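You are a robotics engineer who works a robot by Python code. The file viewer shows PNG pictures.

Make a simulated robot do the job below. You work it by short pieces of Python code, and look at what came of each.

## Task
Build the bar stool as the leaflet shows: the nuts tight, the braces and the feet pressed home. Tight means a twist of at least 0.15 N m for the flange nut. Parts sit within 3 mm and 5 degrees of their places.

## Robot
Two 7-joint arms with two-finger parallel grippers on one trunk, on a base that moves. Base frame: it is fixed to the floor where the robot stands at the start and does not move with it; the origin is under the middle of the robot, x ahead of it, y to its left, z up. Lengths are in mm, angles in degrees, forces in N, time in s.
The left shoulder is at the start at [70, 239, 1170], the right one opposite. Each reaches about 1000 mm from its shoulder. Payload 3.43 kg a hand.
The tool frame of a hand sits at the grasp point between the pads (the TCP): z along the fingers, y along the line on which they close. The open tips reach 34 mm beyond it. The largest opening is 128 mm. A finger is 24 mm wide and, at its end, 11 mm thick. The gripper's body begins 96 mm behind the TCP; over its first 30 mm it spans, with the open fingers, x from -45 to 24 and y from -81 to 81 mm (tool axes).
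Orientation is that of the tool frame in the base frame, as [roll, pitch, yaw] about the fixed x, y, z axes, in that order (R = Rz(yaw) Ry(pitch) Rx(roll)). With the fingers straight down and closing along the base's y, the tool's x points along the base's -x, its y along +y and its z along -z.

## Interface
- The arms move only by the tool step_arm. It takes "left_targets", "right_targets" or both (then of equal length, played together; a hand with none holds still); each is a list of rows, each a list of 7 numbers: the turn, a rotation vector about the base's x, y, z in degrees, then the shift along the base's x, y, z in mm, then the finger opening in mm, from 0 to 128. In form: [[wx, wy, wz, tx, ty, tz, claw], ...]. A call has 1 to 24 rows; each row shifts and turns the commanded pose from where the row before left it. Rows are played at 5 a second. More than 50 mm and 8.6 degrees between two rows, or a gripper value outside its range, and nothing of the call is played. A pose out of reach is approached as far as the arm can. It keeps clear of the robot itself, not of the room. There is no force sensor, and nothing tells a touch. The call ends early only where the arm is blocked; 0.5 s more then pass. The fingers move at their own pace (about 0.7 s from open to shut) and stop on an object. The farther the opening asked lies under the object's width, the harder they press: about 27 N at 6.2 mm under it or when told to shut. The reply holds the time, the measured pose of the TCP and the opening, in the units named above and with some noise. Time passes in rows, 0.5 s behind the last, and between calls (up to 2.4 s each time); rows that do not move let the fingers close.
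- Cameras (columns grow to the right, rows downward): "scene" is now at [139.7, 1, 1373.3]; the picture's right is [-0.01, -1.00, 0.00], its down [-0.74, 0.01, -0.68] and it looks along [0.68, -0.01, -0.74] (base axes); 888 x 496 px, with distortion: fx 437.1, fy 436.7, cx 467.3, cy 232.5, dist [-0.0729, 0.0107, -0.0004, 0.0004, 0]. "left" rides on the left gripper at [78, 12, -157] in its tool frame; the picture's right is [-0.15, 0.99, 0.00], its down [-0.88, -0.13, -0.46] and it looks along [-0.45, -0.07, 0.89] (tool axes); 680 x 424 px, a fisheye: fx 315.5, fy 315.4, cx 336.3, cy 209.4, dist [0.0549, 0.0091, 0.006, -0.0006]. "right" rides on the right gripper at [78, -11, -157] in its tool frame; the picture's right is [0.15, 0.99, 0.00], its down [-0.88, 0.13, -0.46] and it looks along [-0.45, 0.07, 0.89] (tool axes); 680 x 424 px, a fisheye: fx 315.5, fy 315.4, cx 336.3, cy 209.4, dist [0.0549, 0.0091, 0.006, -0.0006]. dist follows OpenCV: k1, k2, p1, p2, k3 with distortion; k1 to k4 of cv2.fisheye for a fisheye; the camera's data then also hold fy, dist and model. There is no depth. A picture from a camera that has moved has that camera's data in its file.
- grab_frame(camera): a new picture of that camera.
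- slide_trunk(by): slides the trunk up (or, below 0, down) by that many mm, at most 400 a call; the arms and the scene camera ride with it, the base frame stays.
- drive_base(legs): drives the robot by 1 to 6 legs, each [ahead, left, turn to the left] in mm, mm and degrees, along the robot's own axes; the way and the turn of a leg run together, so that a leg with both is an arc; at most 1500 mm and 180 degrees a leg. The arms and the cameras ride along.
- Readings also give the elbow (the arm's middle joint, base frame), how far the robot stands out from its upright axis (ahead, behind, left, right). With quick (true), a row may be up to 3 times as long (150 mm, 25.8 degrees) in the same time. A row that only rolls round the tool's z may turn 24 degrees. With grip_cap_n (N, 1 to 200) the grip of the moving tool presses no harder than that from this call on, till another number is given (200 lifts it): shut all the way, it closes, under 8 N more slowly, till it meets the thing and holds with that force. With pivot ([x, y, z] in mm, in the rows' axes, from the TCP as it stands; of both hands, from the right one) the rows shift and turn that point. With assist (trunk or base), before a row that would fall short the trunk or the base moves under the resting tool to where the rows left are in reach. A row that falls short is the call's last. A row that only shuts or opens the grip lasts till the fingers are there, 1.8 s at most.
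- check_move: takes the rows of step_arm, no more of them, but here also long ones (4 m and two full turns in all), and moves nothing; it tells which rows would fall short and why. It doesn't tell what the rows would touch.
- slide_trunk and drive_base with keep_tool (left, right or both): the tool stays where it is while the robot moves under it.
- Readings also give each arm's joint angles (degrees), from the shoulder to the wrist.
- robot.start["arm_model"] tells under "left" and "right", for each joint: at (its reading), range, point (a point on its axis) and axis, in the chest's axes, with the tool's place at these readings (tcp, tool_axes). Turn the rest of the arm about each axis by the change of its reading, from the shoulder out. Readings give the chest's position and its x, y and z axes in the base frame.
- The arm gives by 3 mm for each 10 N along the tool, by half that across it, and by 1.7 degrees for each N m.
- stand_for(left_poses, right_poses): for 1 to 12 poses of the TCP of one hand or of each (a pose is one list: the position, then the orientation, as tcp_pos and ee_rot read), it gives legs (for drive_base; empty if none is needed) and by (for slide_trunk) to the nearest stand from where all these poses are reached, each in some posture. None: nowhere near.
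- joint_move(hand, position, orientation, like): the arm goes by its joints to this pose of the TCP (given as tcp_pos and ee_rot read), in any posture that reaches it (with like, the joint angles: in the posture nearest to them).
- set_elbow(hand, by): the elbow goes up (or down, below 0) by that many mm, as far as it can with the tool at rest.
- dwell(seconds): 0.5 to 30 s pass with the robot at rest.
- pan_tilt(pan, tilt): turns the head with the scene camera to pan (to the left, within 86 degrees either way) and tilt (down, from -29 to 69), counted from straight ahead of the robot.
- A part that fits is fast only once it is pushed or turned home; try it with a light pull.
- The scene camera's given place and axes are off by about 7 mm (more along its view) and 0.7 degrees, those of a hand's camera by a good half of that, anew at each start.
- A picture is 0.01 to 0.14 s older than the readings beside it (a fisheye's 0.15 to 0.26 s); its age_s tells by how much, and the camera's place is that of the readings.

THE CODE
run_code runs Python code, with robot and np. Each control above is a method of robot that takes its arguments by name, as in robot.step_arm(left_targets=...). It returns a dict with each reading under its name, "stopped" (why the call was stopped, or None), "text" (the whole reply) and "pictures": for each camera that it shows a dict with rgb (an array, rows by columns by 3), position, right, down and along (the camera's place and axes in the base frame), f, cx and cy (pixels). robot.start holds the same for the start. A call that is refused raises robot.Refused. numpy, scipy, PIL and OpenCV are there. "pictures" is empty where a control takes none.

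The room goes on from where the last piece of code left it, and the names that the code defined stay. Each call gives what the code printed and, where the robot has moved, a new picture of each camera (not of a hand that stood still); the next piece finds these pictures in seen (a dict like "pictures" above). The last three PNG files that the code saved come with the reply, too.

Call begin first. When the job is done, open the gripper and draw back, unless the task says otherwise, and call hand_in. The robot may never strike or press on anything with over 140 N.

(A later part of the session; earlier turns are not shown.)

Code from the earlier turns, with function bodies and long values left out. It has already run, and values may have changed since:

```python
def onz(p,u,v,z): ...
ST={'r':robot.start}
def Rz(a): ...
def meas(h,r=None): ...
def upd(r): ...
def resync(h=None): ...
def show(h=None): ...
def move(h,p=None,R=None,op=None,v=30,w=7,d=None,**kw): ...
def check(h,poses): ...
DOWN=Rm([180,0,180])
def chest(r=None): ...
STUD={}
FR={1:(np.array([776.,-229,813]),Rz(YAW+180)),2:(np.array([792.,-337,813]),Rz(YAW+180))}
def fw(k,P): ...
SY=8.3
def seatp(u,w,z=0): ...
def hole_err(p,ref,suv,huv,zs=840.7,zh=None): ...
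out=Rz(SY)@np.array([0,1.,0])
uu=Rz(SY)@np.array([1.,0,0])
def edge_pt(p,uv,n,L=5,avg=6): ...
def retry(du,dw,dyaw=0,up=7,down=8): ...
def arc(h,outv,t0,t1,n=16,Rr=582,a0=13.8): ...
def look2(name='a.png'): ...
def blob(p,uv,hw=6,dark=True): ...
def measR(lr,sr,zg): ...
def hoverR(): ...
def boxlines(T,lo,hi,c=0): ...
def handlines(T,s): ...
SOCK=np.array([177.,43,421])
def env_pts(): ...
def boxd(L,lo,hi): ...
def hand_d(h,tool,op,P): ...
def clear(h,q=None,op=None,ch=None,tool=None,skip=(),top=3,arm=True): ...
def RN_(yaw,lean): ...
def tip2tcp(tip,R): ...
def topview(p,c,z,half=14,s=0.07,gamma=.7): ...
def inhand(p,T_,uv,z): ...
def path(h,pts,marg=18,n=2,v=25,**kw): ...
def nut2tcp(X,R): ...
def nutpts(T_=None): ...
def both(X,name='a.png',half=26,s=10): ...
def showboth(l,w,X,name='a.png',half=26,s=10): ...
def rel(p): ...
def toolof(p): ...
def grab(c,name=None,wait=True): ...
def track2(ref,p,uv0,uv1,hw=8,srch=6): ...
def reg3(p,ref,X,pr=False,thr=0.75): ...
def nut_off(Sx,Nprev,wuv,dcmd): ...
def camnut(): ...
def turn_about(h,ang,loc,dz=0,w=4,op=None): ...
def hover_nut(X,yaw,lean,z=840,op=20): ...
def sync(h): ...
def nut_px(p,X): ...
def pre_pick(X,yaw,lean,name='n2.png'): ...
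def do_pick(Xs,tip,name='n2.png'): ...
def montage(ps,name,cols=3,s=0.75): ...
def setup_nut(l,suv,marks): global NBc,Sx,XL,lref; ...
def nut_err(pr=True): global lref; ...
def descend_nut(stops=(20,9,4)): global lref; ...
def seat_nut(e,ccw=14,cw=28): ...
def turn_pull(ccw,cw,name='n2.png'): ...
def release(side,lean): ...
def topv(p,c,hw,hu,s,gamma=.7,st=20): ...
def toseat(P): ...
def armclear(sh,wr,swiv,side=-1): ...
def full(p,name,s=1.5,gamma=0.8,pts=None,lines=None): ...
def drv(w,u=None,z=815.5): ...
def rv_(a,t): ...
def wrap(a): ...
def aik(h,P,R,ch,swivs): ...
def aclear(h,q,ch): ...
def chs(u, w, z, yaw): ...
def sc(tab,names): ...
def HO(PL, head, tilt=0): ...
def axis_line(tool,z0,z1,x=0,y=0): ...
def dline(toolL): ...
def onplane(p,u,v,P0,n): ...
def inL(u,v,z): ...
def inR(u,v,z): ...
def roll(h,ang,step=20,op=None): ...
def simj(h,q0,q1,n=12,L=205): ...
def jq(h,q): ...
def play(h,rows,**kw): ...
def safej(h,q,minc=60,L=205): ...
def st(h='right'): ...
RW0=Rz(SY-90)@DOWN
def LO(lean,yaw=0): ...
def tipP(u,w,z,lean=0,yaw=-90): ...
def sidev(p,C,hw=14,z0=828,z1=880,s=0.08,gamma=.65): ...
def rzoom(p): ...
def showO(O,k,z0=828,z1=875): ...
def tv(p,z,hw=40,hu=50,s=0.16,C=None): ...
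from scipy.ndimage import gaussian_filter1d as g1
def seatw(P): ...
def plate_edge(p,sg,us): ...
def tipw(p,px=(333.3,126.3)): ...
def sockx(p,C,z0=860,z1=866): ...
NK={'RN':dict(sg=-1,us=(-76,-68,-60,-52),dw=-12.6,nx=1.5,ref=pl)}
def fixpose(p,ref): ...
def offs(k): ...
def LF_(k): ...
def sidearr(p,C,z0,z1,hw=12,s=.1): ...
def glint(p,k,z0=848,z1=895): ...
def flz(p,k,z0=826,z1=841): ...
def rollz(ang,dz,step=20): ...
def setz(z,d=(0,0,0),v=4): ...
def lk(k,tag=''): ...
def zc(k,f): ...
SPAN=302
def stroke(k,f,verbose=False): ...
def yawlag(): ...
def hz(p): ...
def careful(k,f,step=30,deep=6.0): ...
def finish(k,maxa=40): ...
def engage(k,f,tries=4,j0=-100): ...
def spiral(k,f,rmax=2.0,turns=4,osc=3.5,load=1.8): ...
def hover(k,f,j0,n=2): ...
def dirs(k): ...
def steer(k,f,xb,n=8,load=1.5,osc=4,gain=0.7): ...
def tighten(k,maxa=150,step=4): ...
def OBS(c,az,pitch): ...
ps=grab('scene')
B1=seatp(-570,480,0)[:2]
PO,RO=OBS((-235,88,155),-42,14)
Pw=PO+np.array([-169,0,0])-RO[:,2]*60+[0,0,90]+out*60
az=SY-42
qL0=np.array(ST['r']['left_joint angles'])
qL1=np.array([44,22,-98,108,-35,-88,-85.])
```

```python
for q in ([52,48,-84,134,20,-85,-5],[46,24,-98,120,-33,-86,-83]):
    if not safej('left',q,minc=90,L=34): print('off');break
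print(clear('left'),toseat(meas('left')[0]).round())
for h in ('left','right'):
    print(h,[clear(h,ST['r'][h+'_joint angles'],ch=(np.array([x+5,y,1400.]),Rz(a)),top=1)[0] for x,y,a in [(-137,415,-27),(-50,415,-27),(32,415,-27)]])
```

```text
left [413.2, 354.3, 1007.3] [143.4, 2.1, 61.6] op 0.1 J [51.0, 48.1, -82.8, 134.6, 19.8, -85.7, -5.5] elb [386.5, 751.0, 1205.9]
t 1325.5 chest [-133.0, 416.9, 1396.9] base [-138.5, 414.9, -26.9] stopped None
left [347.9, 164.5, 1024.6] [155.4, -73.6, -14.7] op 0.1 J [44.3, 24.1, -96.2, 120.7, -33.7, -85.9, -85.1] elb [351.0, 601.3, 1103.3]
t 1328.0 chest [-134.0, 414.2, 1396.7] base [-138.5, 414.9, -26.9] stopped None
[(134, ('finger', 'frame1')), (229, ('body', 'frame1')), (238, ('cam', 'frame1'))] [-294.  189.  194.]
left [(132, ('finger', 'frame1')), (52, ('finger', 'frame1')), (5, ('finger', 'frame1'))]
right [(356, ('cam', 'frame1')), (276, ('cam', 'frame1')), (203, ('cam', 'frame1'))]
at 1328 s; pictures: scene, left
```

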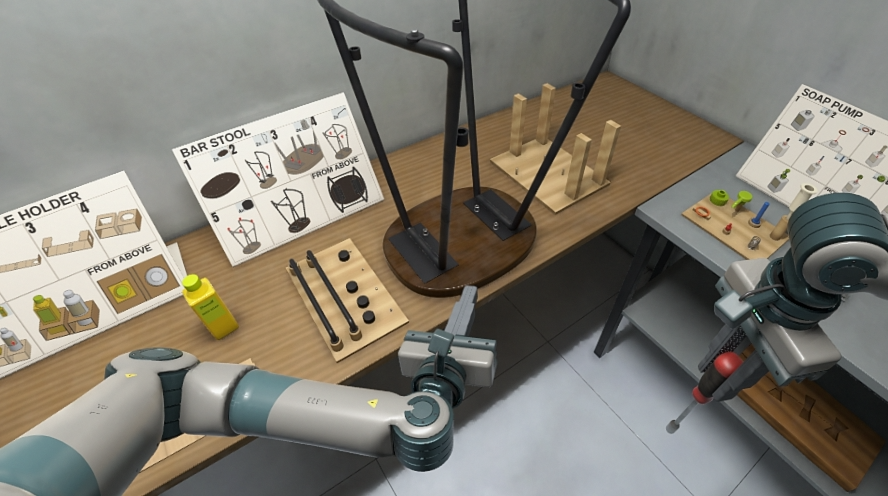

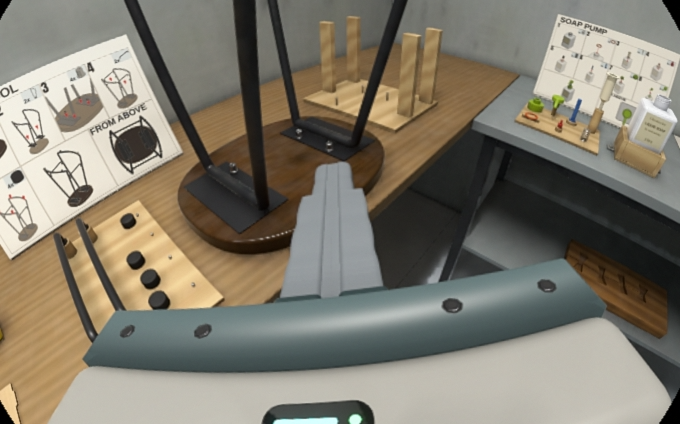

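```python
resync()
path('left',[(seatp(-407,160,150),RO)],marg=25,n=4);st('left')
c=[clear('left',ST['r']['left_joint angles'],ch=(np.array([x+5,415,1400.]),Rz(-26.9)),top=1)[0] for x in (-50,32)];print(c)
if c[1][0]>50:
    d=Rz(26.9)@np.array([B1[0]+138.5,B1[1]-414.9,0])
    r=upd(robot.drive_base(legs=[[float(d[0]),float(d[1]),0]]));resync();show('left');show('right')
    ps=grab('scene');full(ps,'a.png',pts=np.array([np.r_[STUD[k][:2],851] for k in STUD]+[fw(k,SOCK*[s,1,1]) for k in FR for s in (-1,1)]))
```

```text
[-406.  160.  149.] elb [-327.  543.  215.] [(246, ('finger', 'frame1')), (263, ('upper', 'braces'))]
J [  36    8 -101  110  -43  -99  -91] elb [ 264  510 1045] tcp [240.5, 119.9, 979.6] [179.0, -76.0, -33.1] ch 1398.0
[(159, ('finger', 'frame1')), (80, ('finger', 'frame1'))]
left [409.1, 121.1, 979.9] [178.8, -75.9, -32.7] op 0.1 J [35.9, 7.8, -101.4, 109.5, -42.9, -99.3, -90.8] elb [431.9, 514.6, 1047.5]
t 1332.2 chest [34.8, 414.4, 1397.3] base [32.7, 417.9, -27.0] stopped None
right [226.8, -50.9, 1107.6] [-179.7, 0.0, 71.4] op 29.4 J [72.6, 70.6, -80.6, 140.7, -99.1, 90.0, -28.6] elb [-45.7, -253.9, 1351.7]
t 1332.2 chest [34.8, 414.4, 1397.3] base [32.7, 417.9, -27.0] stopped None
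at 1333 s; pictures: scene, right, left, a.png
```

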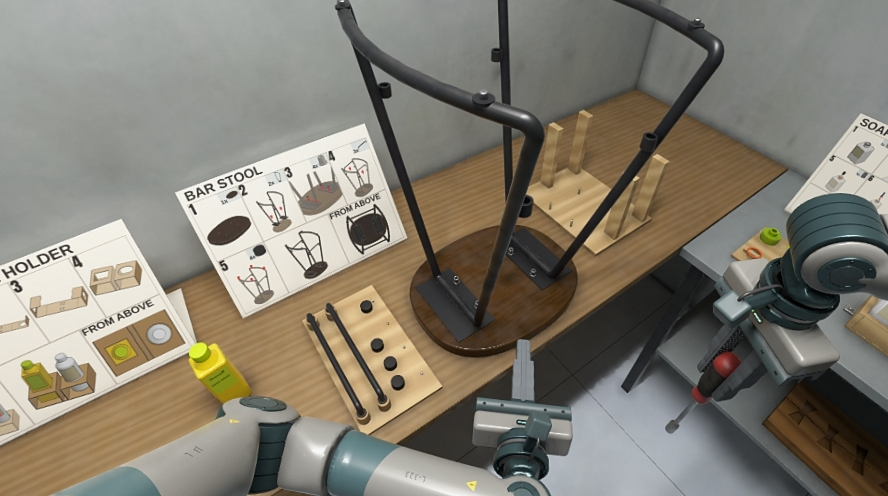

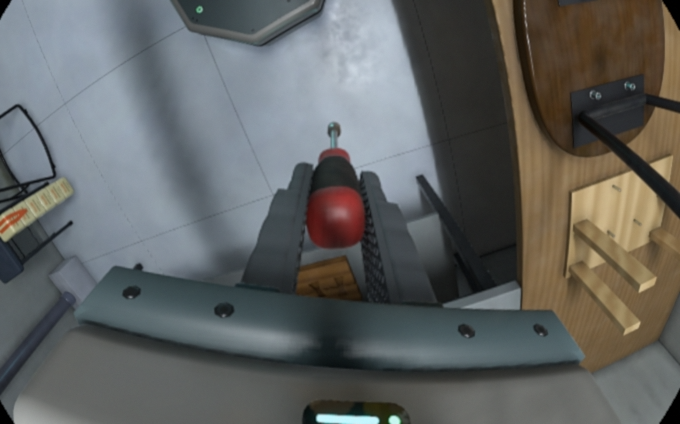

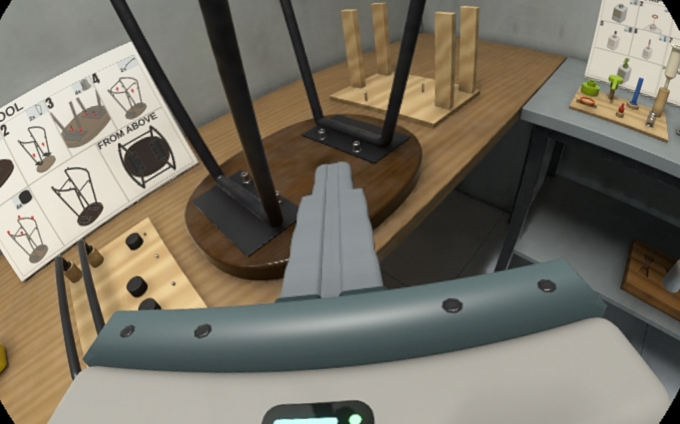

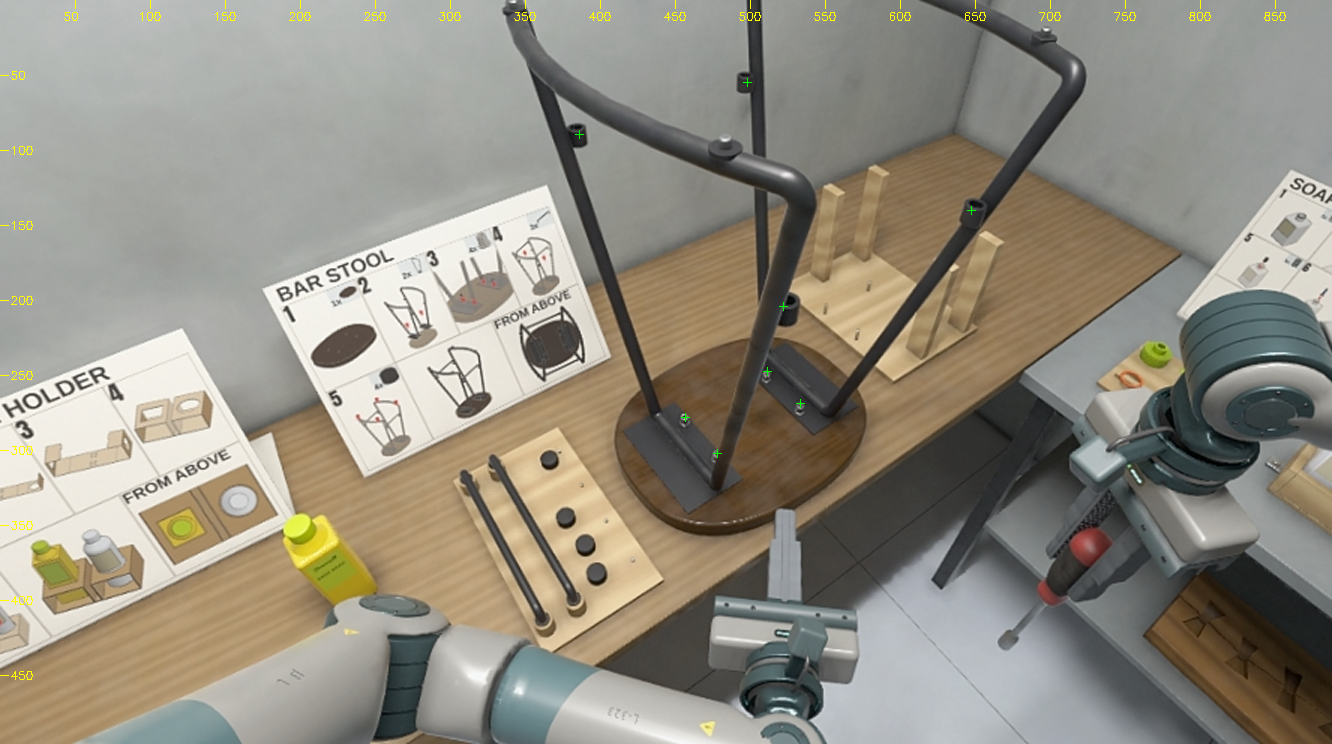

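```python
INL=[tipP(-330,-20,60,0,-130),tipP(-200,-5,55,0,-150),tipP(-100,15,45,0,-160),tipP(-45,50,34,0,-170)]
for P,R in INL:
    S=[(sw,q.round().astype(int).tolist(),clear('right',q,29,tool=(P,R),top=1)) for sw,q,m in aik('right',P,R,chest(),(0,15)) if q[5]>0 and q[0]>0];print(toseat(P).round(),S)
ok=path('right',INL,marg=22);st()
```

```text
[-330.  -20.  265.] [(0, [80, 55, -89, 124, -98, 87, -17], [(95, ('cam', 'frame1'))]), (15, [100, 53, -114, 124, -94, 73, -15], [(95, ('cam', 'frame1'))])]
[-200.   -5.  260.] [(0, [83, 38, -91, 104, -97, 86, 1], [(35, ('body', 'frame2'))]), (15, [96, 36, -110, 104, -89, 73, 2], [(35, ('body', 'frame2'))])]
[-100.   15.  250.] [(0, [83, 25, -92, 86, -96, 85, 6], [(51, ('body', 'frame1'))]), (15, [93, 23, -108, 86, -86, 74, 6], [(48, ('elbow', 'frame2'))])]
[-45.  50. 239.] [(0, [83, 16, -92, 75, -96, 84, 15], [(45, ('held', 'frame1'))]), (15, [91, 14, -107, 75, -84, 74, 15], [(45, ('held', 'frame1'))])]
[-330.  -16.  265.] elb [-633. -170.  493.] [(93, ('cam', 'frame1')), (106, ('body', 'frame2'))]
[-201.   -4.  259.] elb [-511. -146.  481.] [(37, ('body', 'frame2')), (54, ('body', 'frame1'))]
[-101.   15.  249.] elb [-421.  -97.  474.] [(46, ('fore', 'frame2')), (50, ('body', 'frame1'))]
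[-46.  49. 237.] elb [-370.  -56.  470.] [(46, ('held', 'frame1')), (47, ('elbow', 'frame2'))]
J [  75   16  -80   77 -106   93   14] elb [ 308  -89 1300] tcp [612.9, 61.3, 1067.4] [179.8, 0.1, 18.2] ch 1400.4
at 1345 s; pictures: scene, right
```

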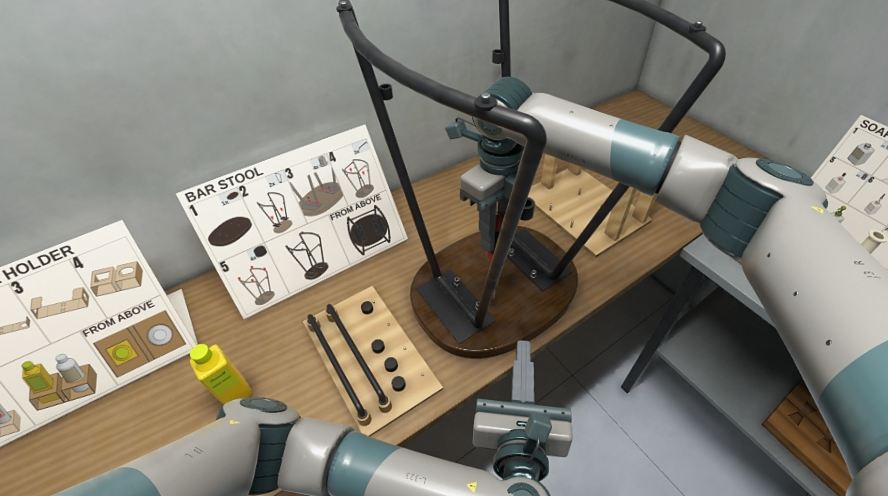

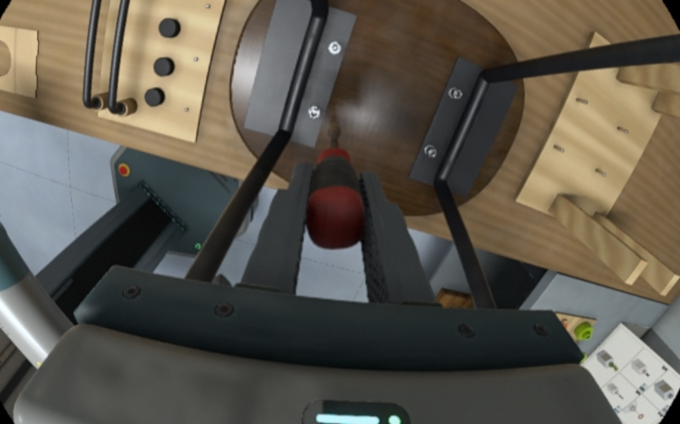

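```python
ok=path('left',[(seatp(-215,70,90),RO),(PO+[0,0,8],RO)],marg=22,v=20);st('left');print(clear('left',top=5))
pl=grab('left');pr=grab('right')
montage([sidev(pl,STUD['LN'],z0=825,z1=875),sidev(pl,STUD['LF'],z0=825,z1=875),tv(pr,832.5,C=seatp(-39.7,77.7,0))],'a.png',3,1)
```

```text
[-215.   72.   92.] elb [-184.  485.  218.] [(92, ('finger', 'frame1')), (129, ('body', 'frame1'))]
[-127.    7.   49.] elb [-178.  451.  237.] [(41, ('body', 'frame1')), (75, ('finger', 'frame1'))]
J [ 40  -1 -97  70 -39 -72 -74] elb [ 424  440 1067] tcp [538.7, 8.7, 879.5] [179.2, -76.2, -33.1] ch 1397.4
[(41, ('body', 'frame1')), (75, ('finger', 'frame1')), (78, ('finger', 'frame2')), (87, ('cam', 'frame1')), (97, ('flange', 'frame1'))]
at 1351 s; pictures: scene, left, a.png
```

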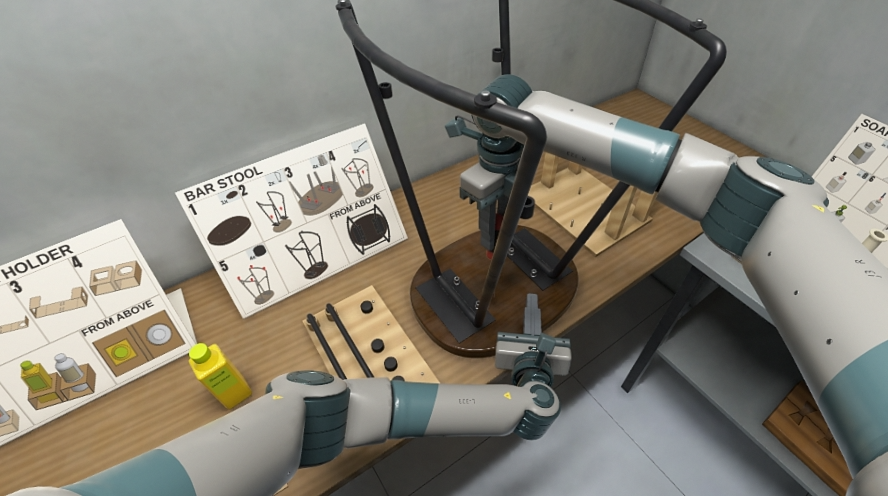

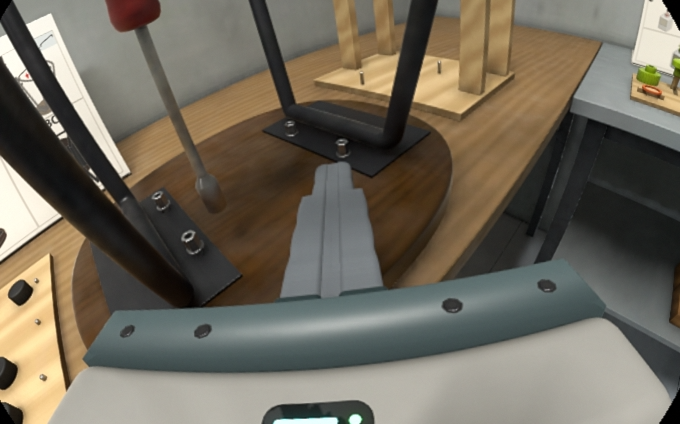

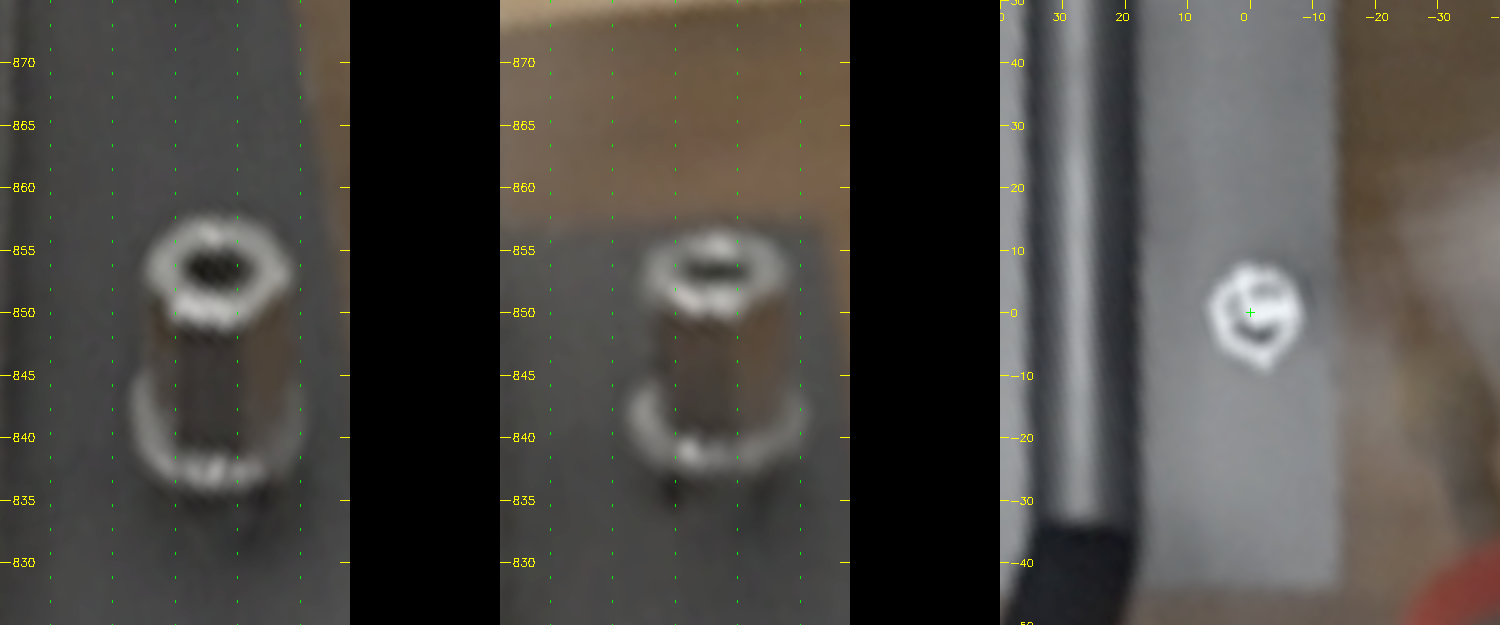

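```python
NK['LN']=dict(sg=1,us=(-76,-68,-60,-52),dw=12.6,nx=3.4,ref=pl);NK['LF']=dict(sg=1,us=(-15,-5,5,15),dw=12.6,nx=3.3,ref=pl)
PRL=pr
path('right',[tipP(-39.7,76,32,0,-170)],marg=15,v=12,skip=('held',));st()
O=[(LF_('LN'),grab('right'))]
roll('right',-80);st();print(clear('right',skip=('held',)));O.append((LF_('LN'),grab('right')))
roll('right',180);st();print(clear('right',skip=('held',)));O.append((LF_('LN'),grab('right')))
showO(O,'LN',z0=825,z1=905)
```

```text
[-39.  76. 234.] elb [-358.  -45.  466.] [(20, ('held', 'frame1')), (51, ('elbow', 'frame2'))]
J [  75   14  -80   78 -106   93   17] elb [ 318  -77 1296] tcp [615.9, 89.2, 1064.4] [180.0, 0.2, 18.4] ch 1397.4
J [  79   14  -86   78 -101   89  -62] elb [ 320  -81 1317] tcp [615.4, 89.7, 1065.5] [180.0, 0.0, 97.8] ch 1397.4
[(46, ('body', 'frame1')), (53, ('elbow', 'frame2')), (54, ('finger', 'frame1'))]
J [  71   13  -73   77 -111   98  115] elb [ 316  -67 1271] tcp [614.1, 90.0, 1066.6] [179.5, -0.1, -81.5] ch 1397.4
[(45, ('fore', 'frame1')), (46, ('body', 'frame1')), (53, ('finger', 'frame1'))]
at 1359 s; pictures: scene, right, a.png, b.png
```

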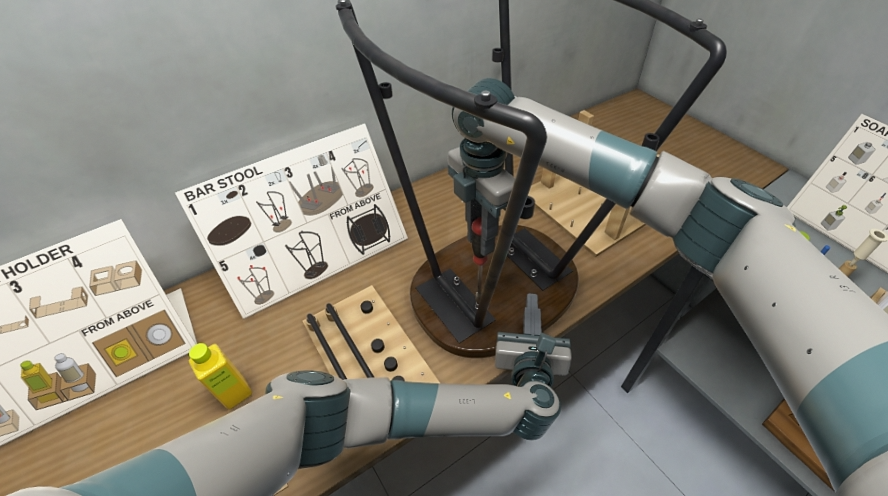

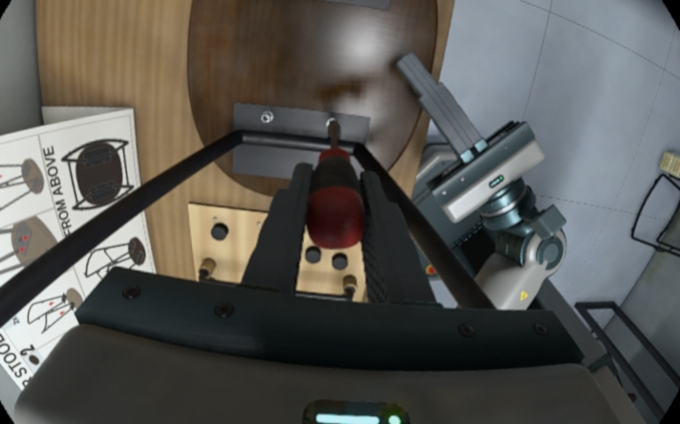

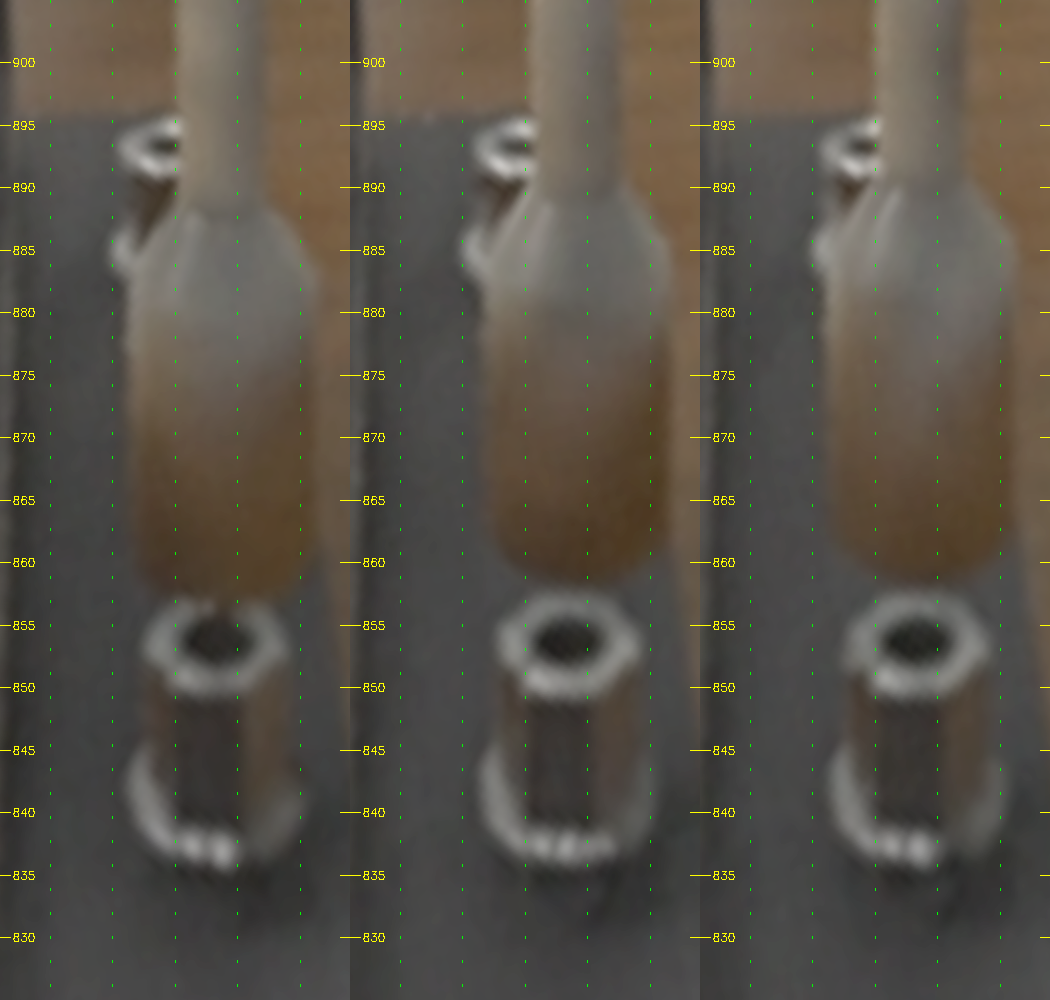

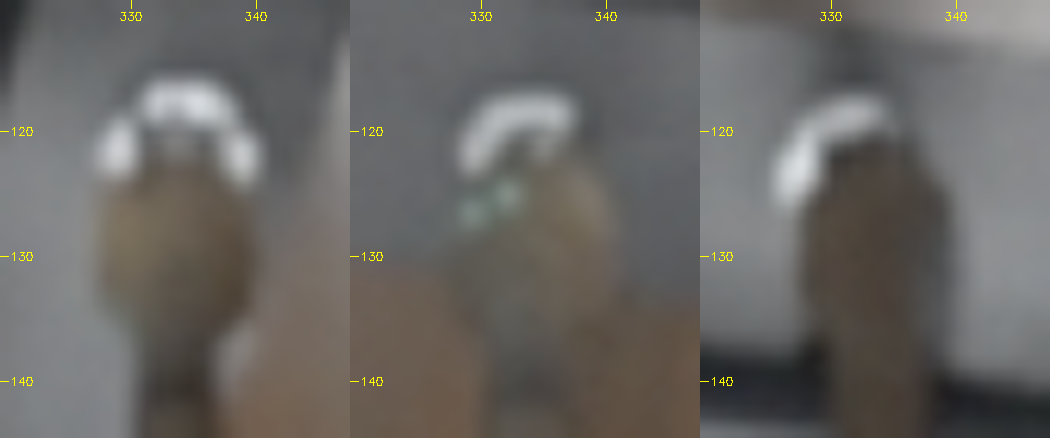

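```python
def collar(p,k):
    im,x,z=sidearr(p,STUD[k],965,1000,hw=22,s=.2);red=(im[...,0]-im[...,1])/(im.sum(2)+30)
    m=np.abs(x-NK[k]['nx'])<7;pr_=g1(red[:,m].mean(1),1.5);g=g1(pr_,2,order=1);i=np.argmin(g[5:-5])+5
    w=np.clip(-g+0.4*g[i],0,None)*(np.abs(np.arange(len(g))-i)<12);return float((w*z).sum()/w.sum())
def sockx2(p,k,zcol):
    z0=zcol-124+4;im,x,z=sidearr(p,STUD[k],z0,z0+7,hw=16);f=im.mean(0);f=(f[:,0]-f[:,2])/(f.sum(1)+1);g=g1(f,4,order=1)*(np.abs(x-NK[k]['nx']+7.2)<4.5);i=np.argmax(g)
    w=np.clip(g-0.4*g[i],0,None)*(np.abs(np.arange(len(g))-i)<15);return float((w*x).sum()/w.sum())+7.2
for a,b in O:
    c=collar(a,'LN');print(round(c,2),round(sockx2(a,'LN',c),2),round(flz(a,'LN'),2))
montage([sidev(a,STUD['LN'],hw=22,z0=955,z1=1005,s=.1) for a,b in O],'a.png',3,1)
```

```text
986.4 3.44 837.24
987.5 3.97 837.34
988.38 3.35 837.32
at 1359 s; pictures: a.png
```

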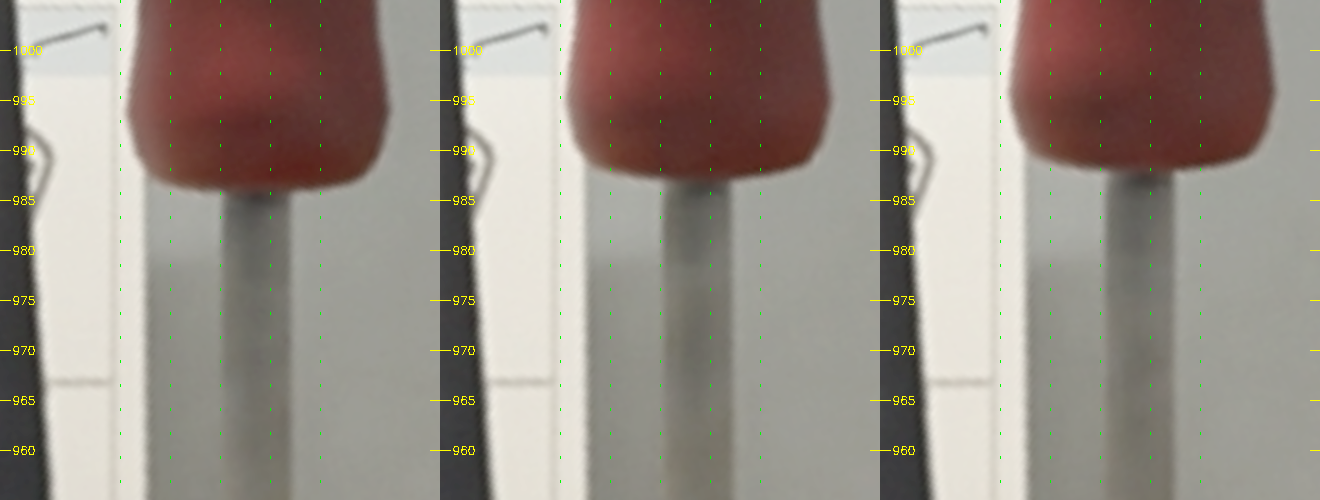

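```python
_glint=glint
def glint(p,k):
    if k[0]=='R': return _glint(p,k)
    c=collar(p,k);return sockx2(p,k,c),c
NK['LN'].update(zc=1056.6,fc=837.3,dc=141.3)
move('right',d=uu*0.9+out*0.3,v=2);setz(1061);roll('right',-150-ST['r']['right_joint angles'][6]);st()
O=[];lk('LN','hover')
for z in (1057.5,1055.5,1054): setz(z);lk('LN',str(z))
for i in range(5):
    roll('right',60.4);lk('LN','turn')
    if ST['r']['stopped']: break
st();showO(O[-5:],'LN',z0=825,z1=885)
```

```text
J [  82   14  -92   78  -97   84 -147] elb [ 322  -80 1334] tcp [615.9, 90.8, 1059.0] [179.7, 0.0, -176.8] ch 1397.4
hover J7 -147 x -0.9 glint 982.3 flange 837.30 diff 145.0 z 1059.3 cmd 1061.0 op 29.3 36
1057.5 J7 -146 x -1.5 glint 978.8 flange 837.32 diff 141.5 z 1057.5 cmd 1057.5 op 29.3 37
1055.5 J7 -146 x -1.8 glint 977.9 flange 837.39 diff 140.6 z 1057.9 cmd 1055.5 op 29.3 35
1054 J7 -147 x -1.6 glint 977.7 flange 837.28 diff 140.5 z 1056.5 cmd 1054.0 op 29.3 36
turn J7 -86 x -0.2 glint 977.6 flange 836.89 diff 140.7 z 1056.3 cmd 1054.0 op 29.3 51
turn J7 -26 x 1.1 glint 977.4 flange 836.74 diff 140.6 z 1056.2 cmd 1054.0 op 29.3 47
turn J7 33 x 0.8 glint 977.3 flange 836.64 diff 140.7 z 1056.1 cmd 1054.0 op 29.3 49
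turn J7 92 x -0.5 glint 977.0 flange 836.45 diff 140.6 z 1056.5 cmd 1054.0 op 29.3 43
turn J7 150 x -0.8 glint 977.0 flange 836.48 diff 140.6 z 1056.5 cmd 1054.0 op 29.3 38
J [  68   12  -68   77 -116  100  150] elb [ 311  -56 1248] tcp [614.4, 90.6, 1056.5] [179.9, 0.0, -118.7] ch 1398.9
at 1376 s; pictures: scene, right, a.png
```

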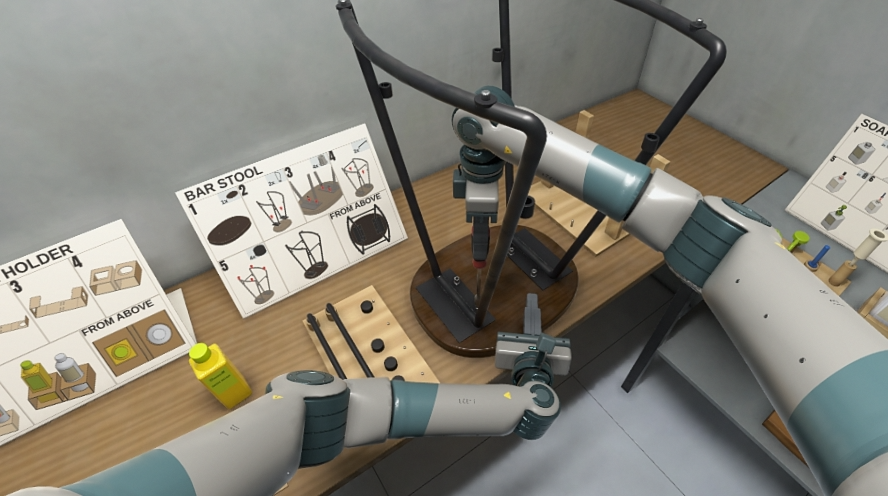

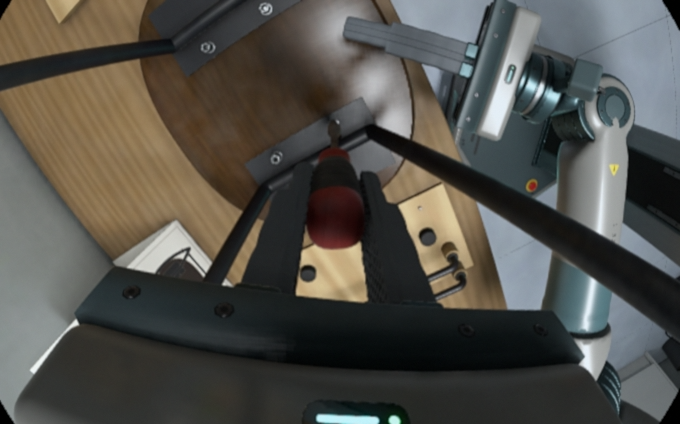

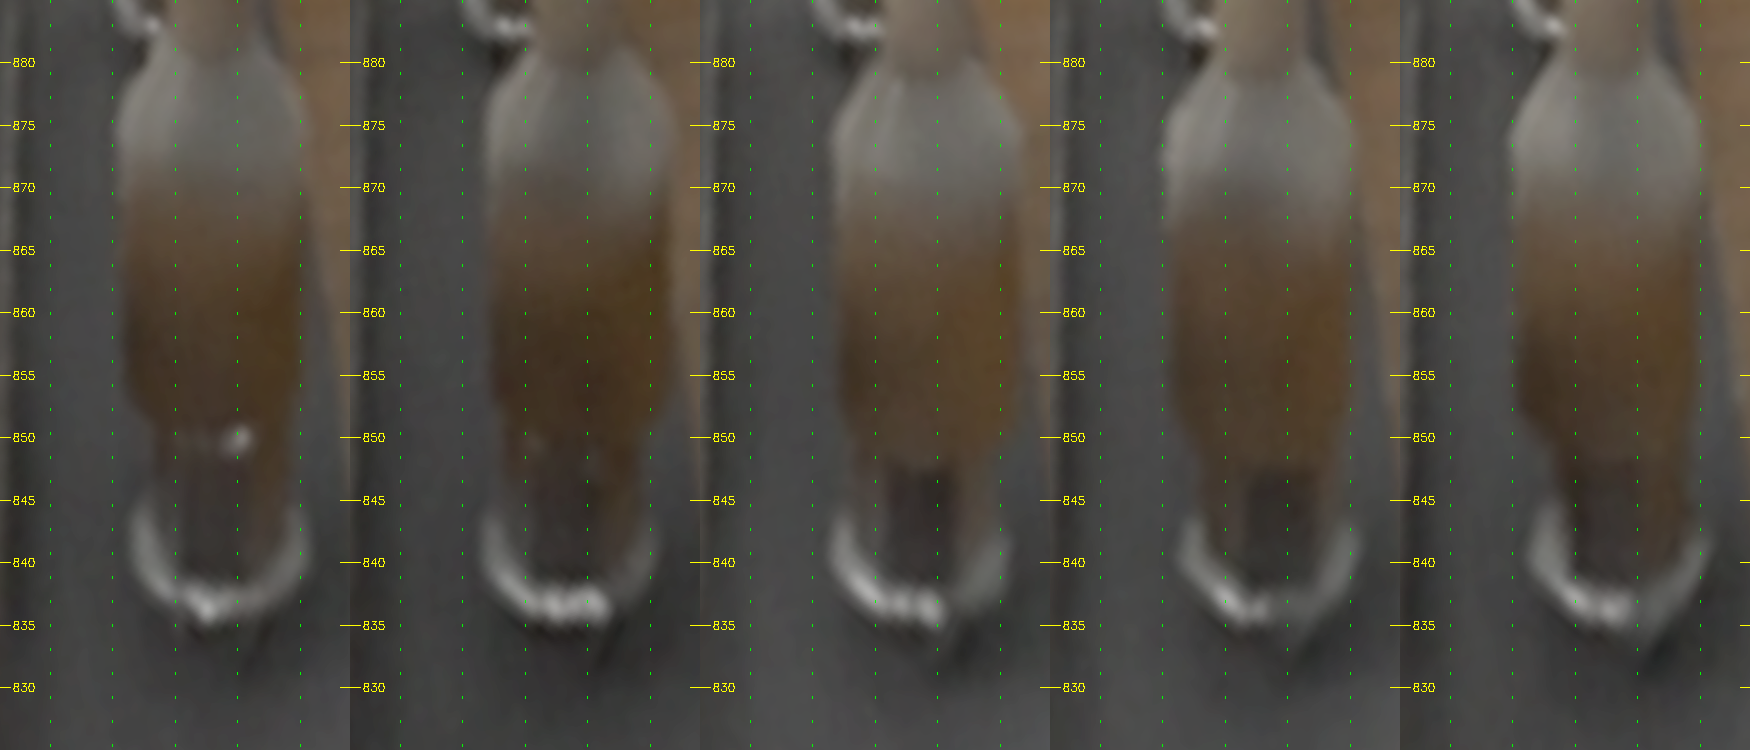

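```python
NK['LN'].update(zc=1056.8,fc=837.3,dc=140.6)
setz(1060);roll('right',-SPAN);O=[];f=836.5
for i in range(4):
    f1=stroke('LN',f)
    if f1 is None or f-f1<0.3: break
    f=f1
lk('LN');st();showO(O[-5:],'LN',z0=825,z1=885)
```

```text
down J7 -147 x -0.3 glint 977.2 flange 836.57 diff 140.6 z 1055.4 cmd 1053.4 op 29.3 36
 turn J7 150 x -0.1 glint 974.5 flange 835.95 diff 138.5 z 1053.8 cmd 1053.4 op 29.3 38
stroke: nut down 0.62  now 835.95 engaged True
 down J7 -147 x -0.4 glint 976.3 flange 835.65 diff 140.7 z 1055.7 cmd 1052.8 op 29.3 37
 turn J7 150 x -0.4 glint 973.4 flange 835.20 diff 138.2 z 1052.7 cmd 1052.8 op 29.3 37
stroke: nut down 0.45  now 835.20 engaged True
 down J7 -147 x -0.9 glint 976.1 flange 835.48 diff 140.6 z 1054.1 cmd 1052.1 op 29.3 36
 turn J7 150 x -0.2 glint 973.5 flange 834.62 diff 138.9 z 1051.2 cmd 1052.1 op 29.3 40
stroke: nut down 0.86  now 834.62 engaged True
 down J7 -147 x -1.0 glint 975.3 flange 835.15 diff 140.1 z 1054.0 cmd 1051.5 op 29.3 35
 turn J7 150 x -0.2 glint 972.7 flange 834.05 diff 138.7 z 1052.2 cmd 1051.5 op 28.9 38
stroke: nut down 1.10  now 834.05 engaged True
 J7 -146 x -1.0 glint 978.6 flange 833.99 diff 144.6 z 1058.5 cmd 1057.6 op 28.9 37
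J [  81   14  -91   77  -98   85 -146] elb [ 322  -80 1334] tcp [616.0, 90.8, 1058.5] [179.8, -0.1, -176.8] ch 1398.8
at 1422 s; pictures: scene, right, a.png
```

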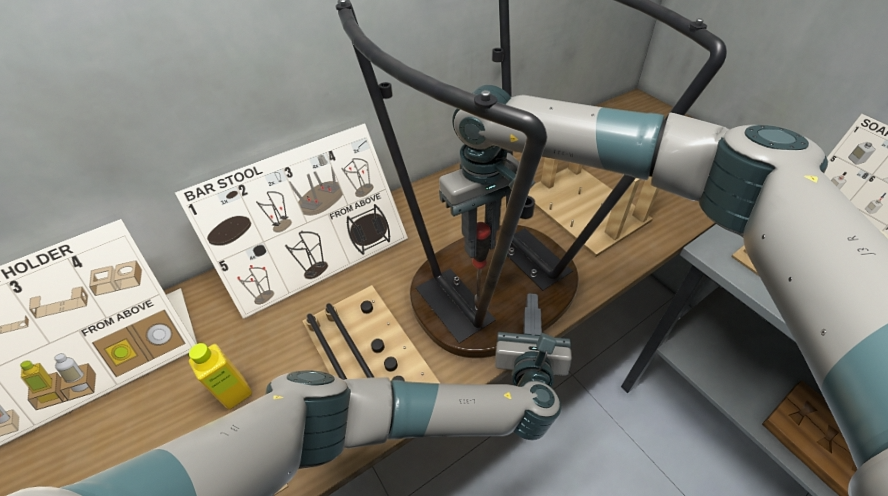

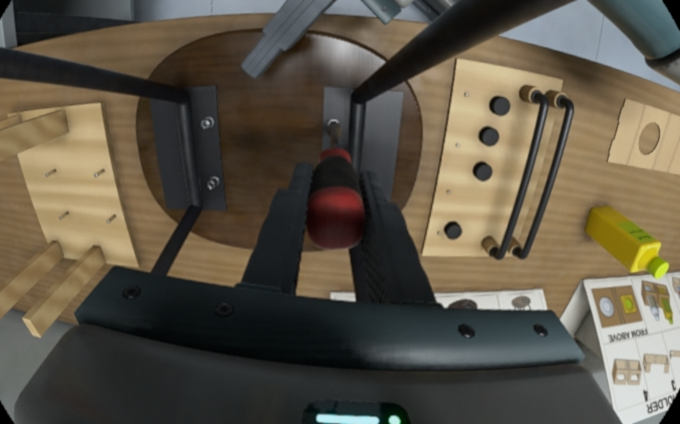

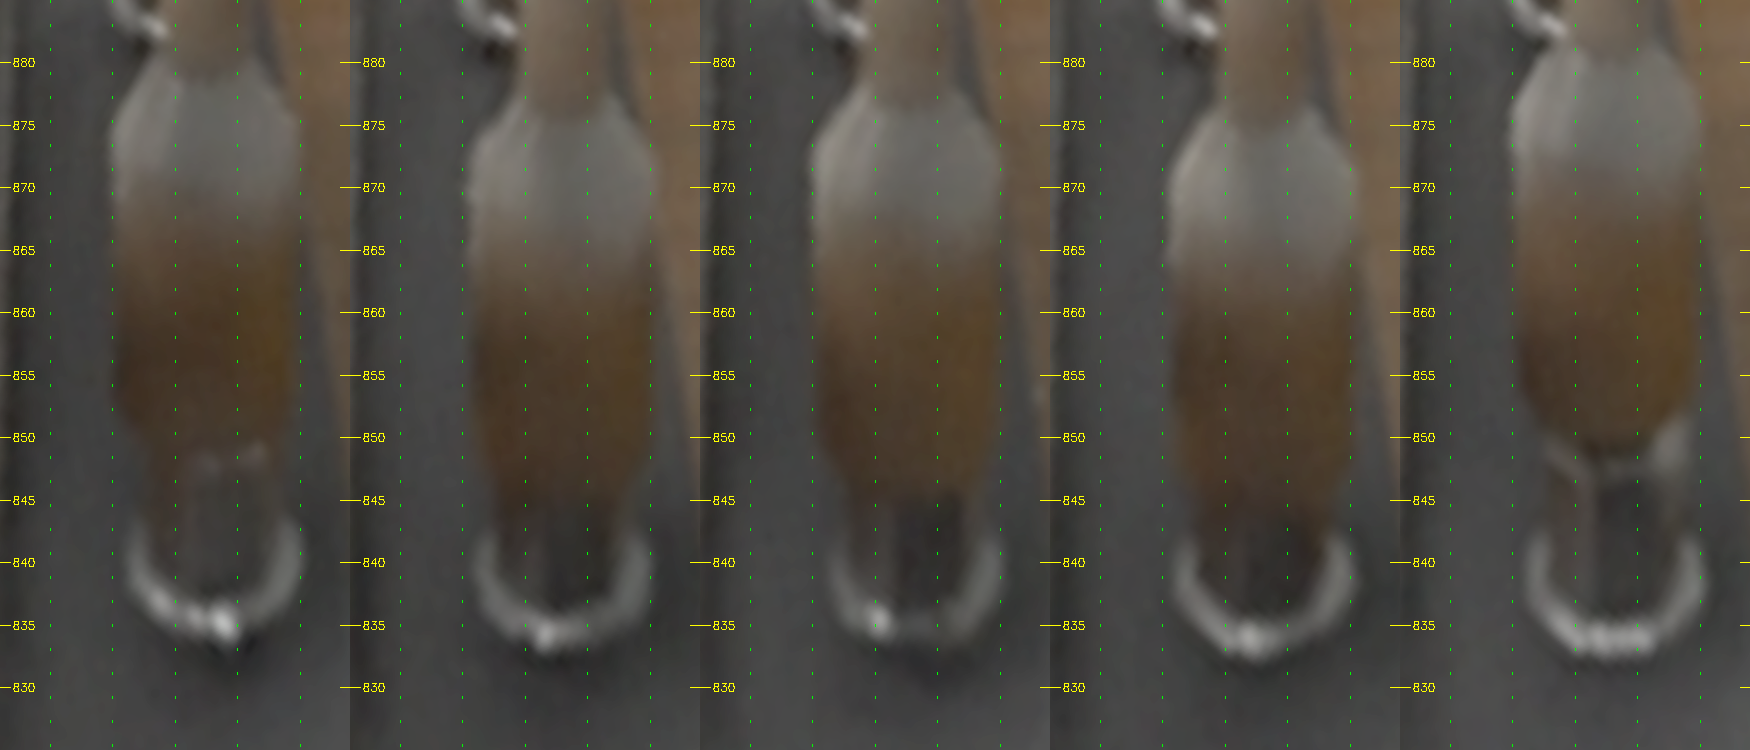

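```python
ex,ed,tn=dirs('LN');move('right',d=ex*0.4,v=2)
O=[];f=stroke('LN',834.0)
f,t=careful('LN',f,step=30)
st();showO(O[-5:],'LN',z0=825,z1=885)
```

```text
down J7 -146 x -0.9 glint 974.6 flange 834.07 diff 140.5 z 1053.3 cmd 1050.9 op 28.9 36
 turn J7 149 x -0.2 glint 972.9 flange 833.32 diff 139.6 z 1052.5 cmd 1050.9 op 28.9 38
stroke: nut down 0.76  now 833.32 engaged False
 down J7 -147 x -0.9 glint 973.8 flange 833.31 diff 140.5 z 1053.4 cmd 1050.2 op 28.9 36
 30 lag -0.2 J7 -117 x 0.3 glint 973.6 flange 833.39 diff 140.2 z 1053.3 cmd 1050.2 op 28.9 26
 60 lag -0.3 J7 -87 x -0.1 glint 973.2 flange 833.44 diff 139.8 z 1052.6 cmd 1050.2 op 28.9 47
 90 lag -0.4 J7 -58 x -0.3 glint 972.5 flange 833.47 diff 139.0 z 1052.0 cmd 1050.2 op 28.9 42
 deep J7 -57 x -0.2 glint 968.4 flange 833.51 diff 134.9 z 1046.9 cmd 1047.0 op 28.9 40
 120 lag -0.3 J7 -28 x -0.1 glint 968.3 flange 833.12 diff 135.2 z 1046.7 cmd 1047.0 op 28.9 44
 150 lag -0.4 J7 2 x -0.2 glint 968.2 flange 833.03 diff 135.2 z 1046.5 cmd 1047.0 op 28.9 46
 180 lag -0.2 J7 31 x -0.2 glint 968.2 flange 832.83 diff 135.4 z 1046.5 cmd 1047.0 op 28.9 46
 210 lag 0.1 J7 60 x -0.1 glint 968.2 flange 832.88 diff 135.4 z 1046.5 cmd 1047.0 op 28.9 44
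 240 lag -0.3 J7 90 x -0.1 glint 968.0 flange 832.80 diff 135.2 z 1046.4 cmd 1047.0 op 28.9 41
 270 lag -0.1 J7 118 x -0.2 glint 967.8 flange 832.81 diff 135.0 z 1046.3 cmd 1047.0 op 28.9 39
 300 lag -0.0 J7 147 x -0.1 glint 967.9 flange 832.87 diff 135.0 z 1046.2 cmd 1047.0 op 28.9 37
 302 lag -0.2 J7 149 x -0.2 glint 967.8 flange 832.82 diff 135.0 z 1046.2 cmd 1047.0 op 28.9 37
J [  80   14  -90   78  -99   85 -146] elb [ 324  -81 1326] tcp [616.0, 89.4, 1056.2] [179.6, 0.0, -177.0] ch 1397.9
at 1458 s; pictures: scene, a.png
```

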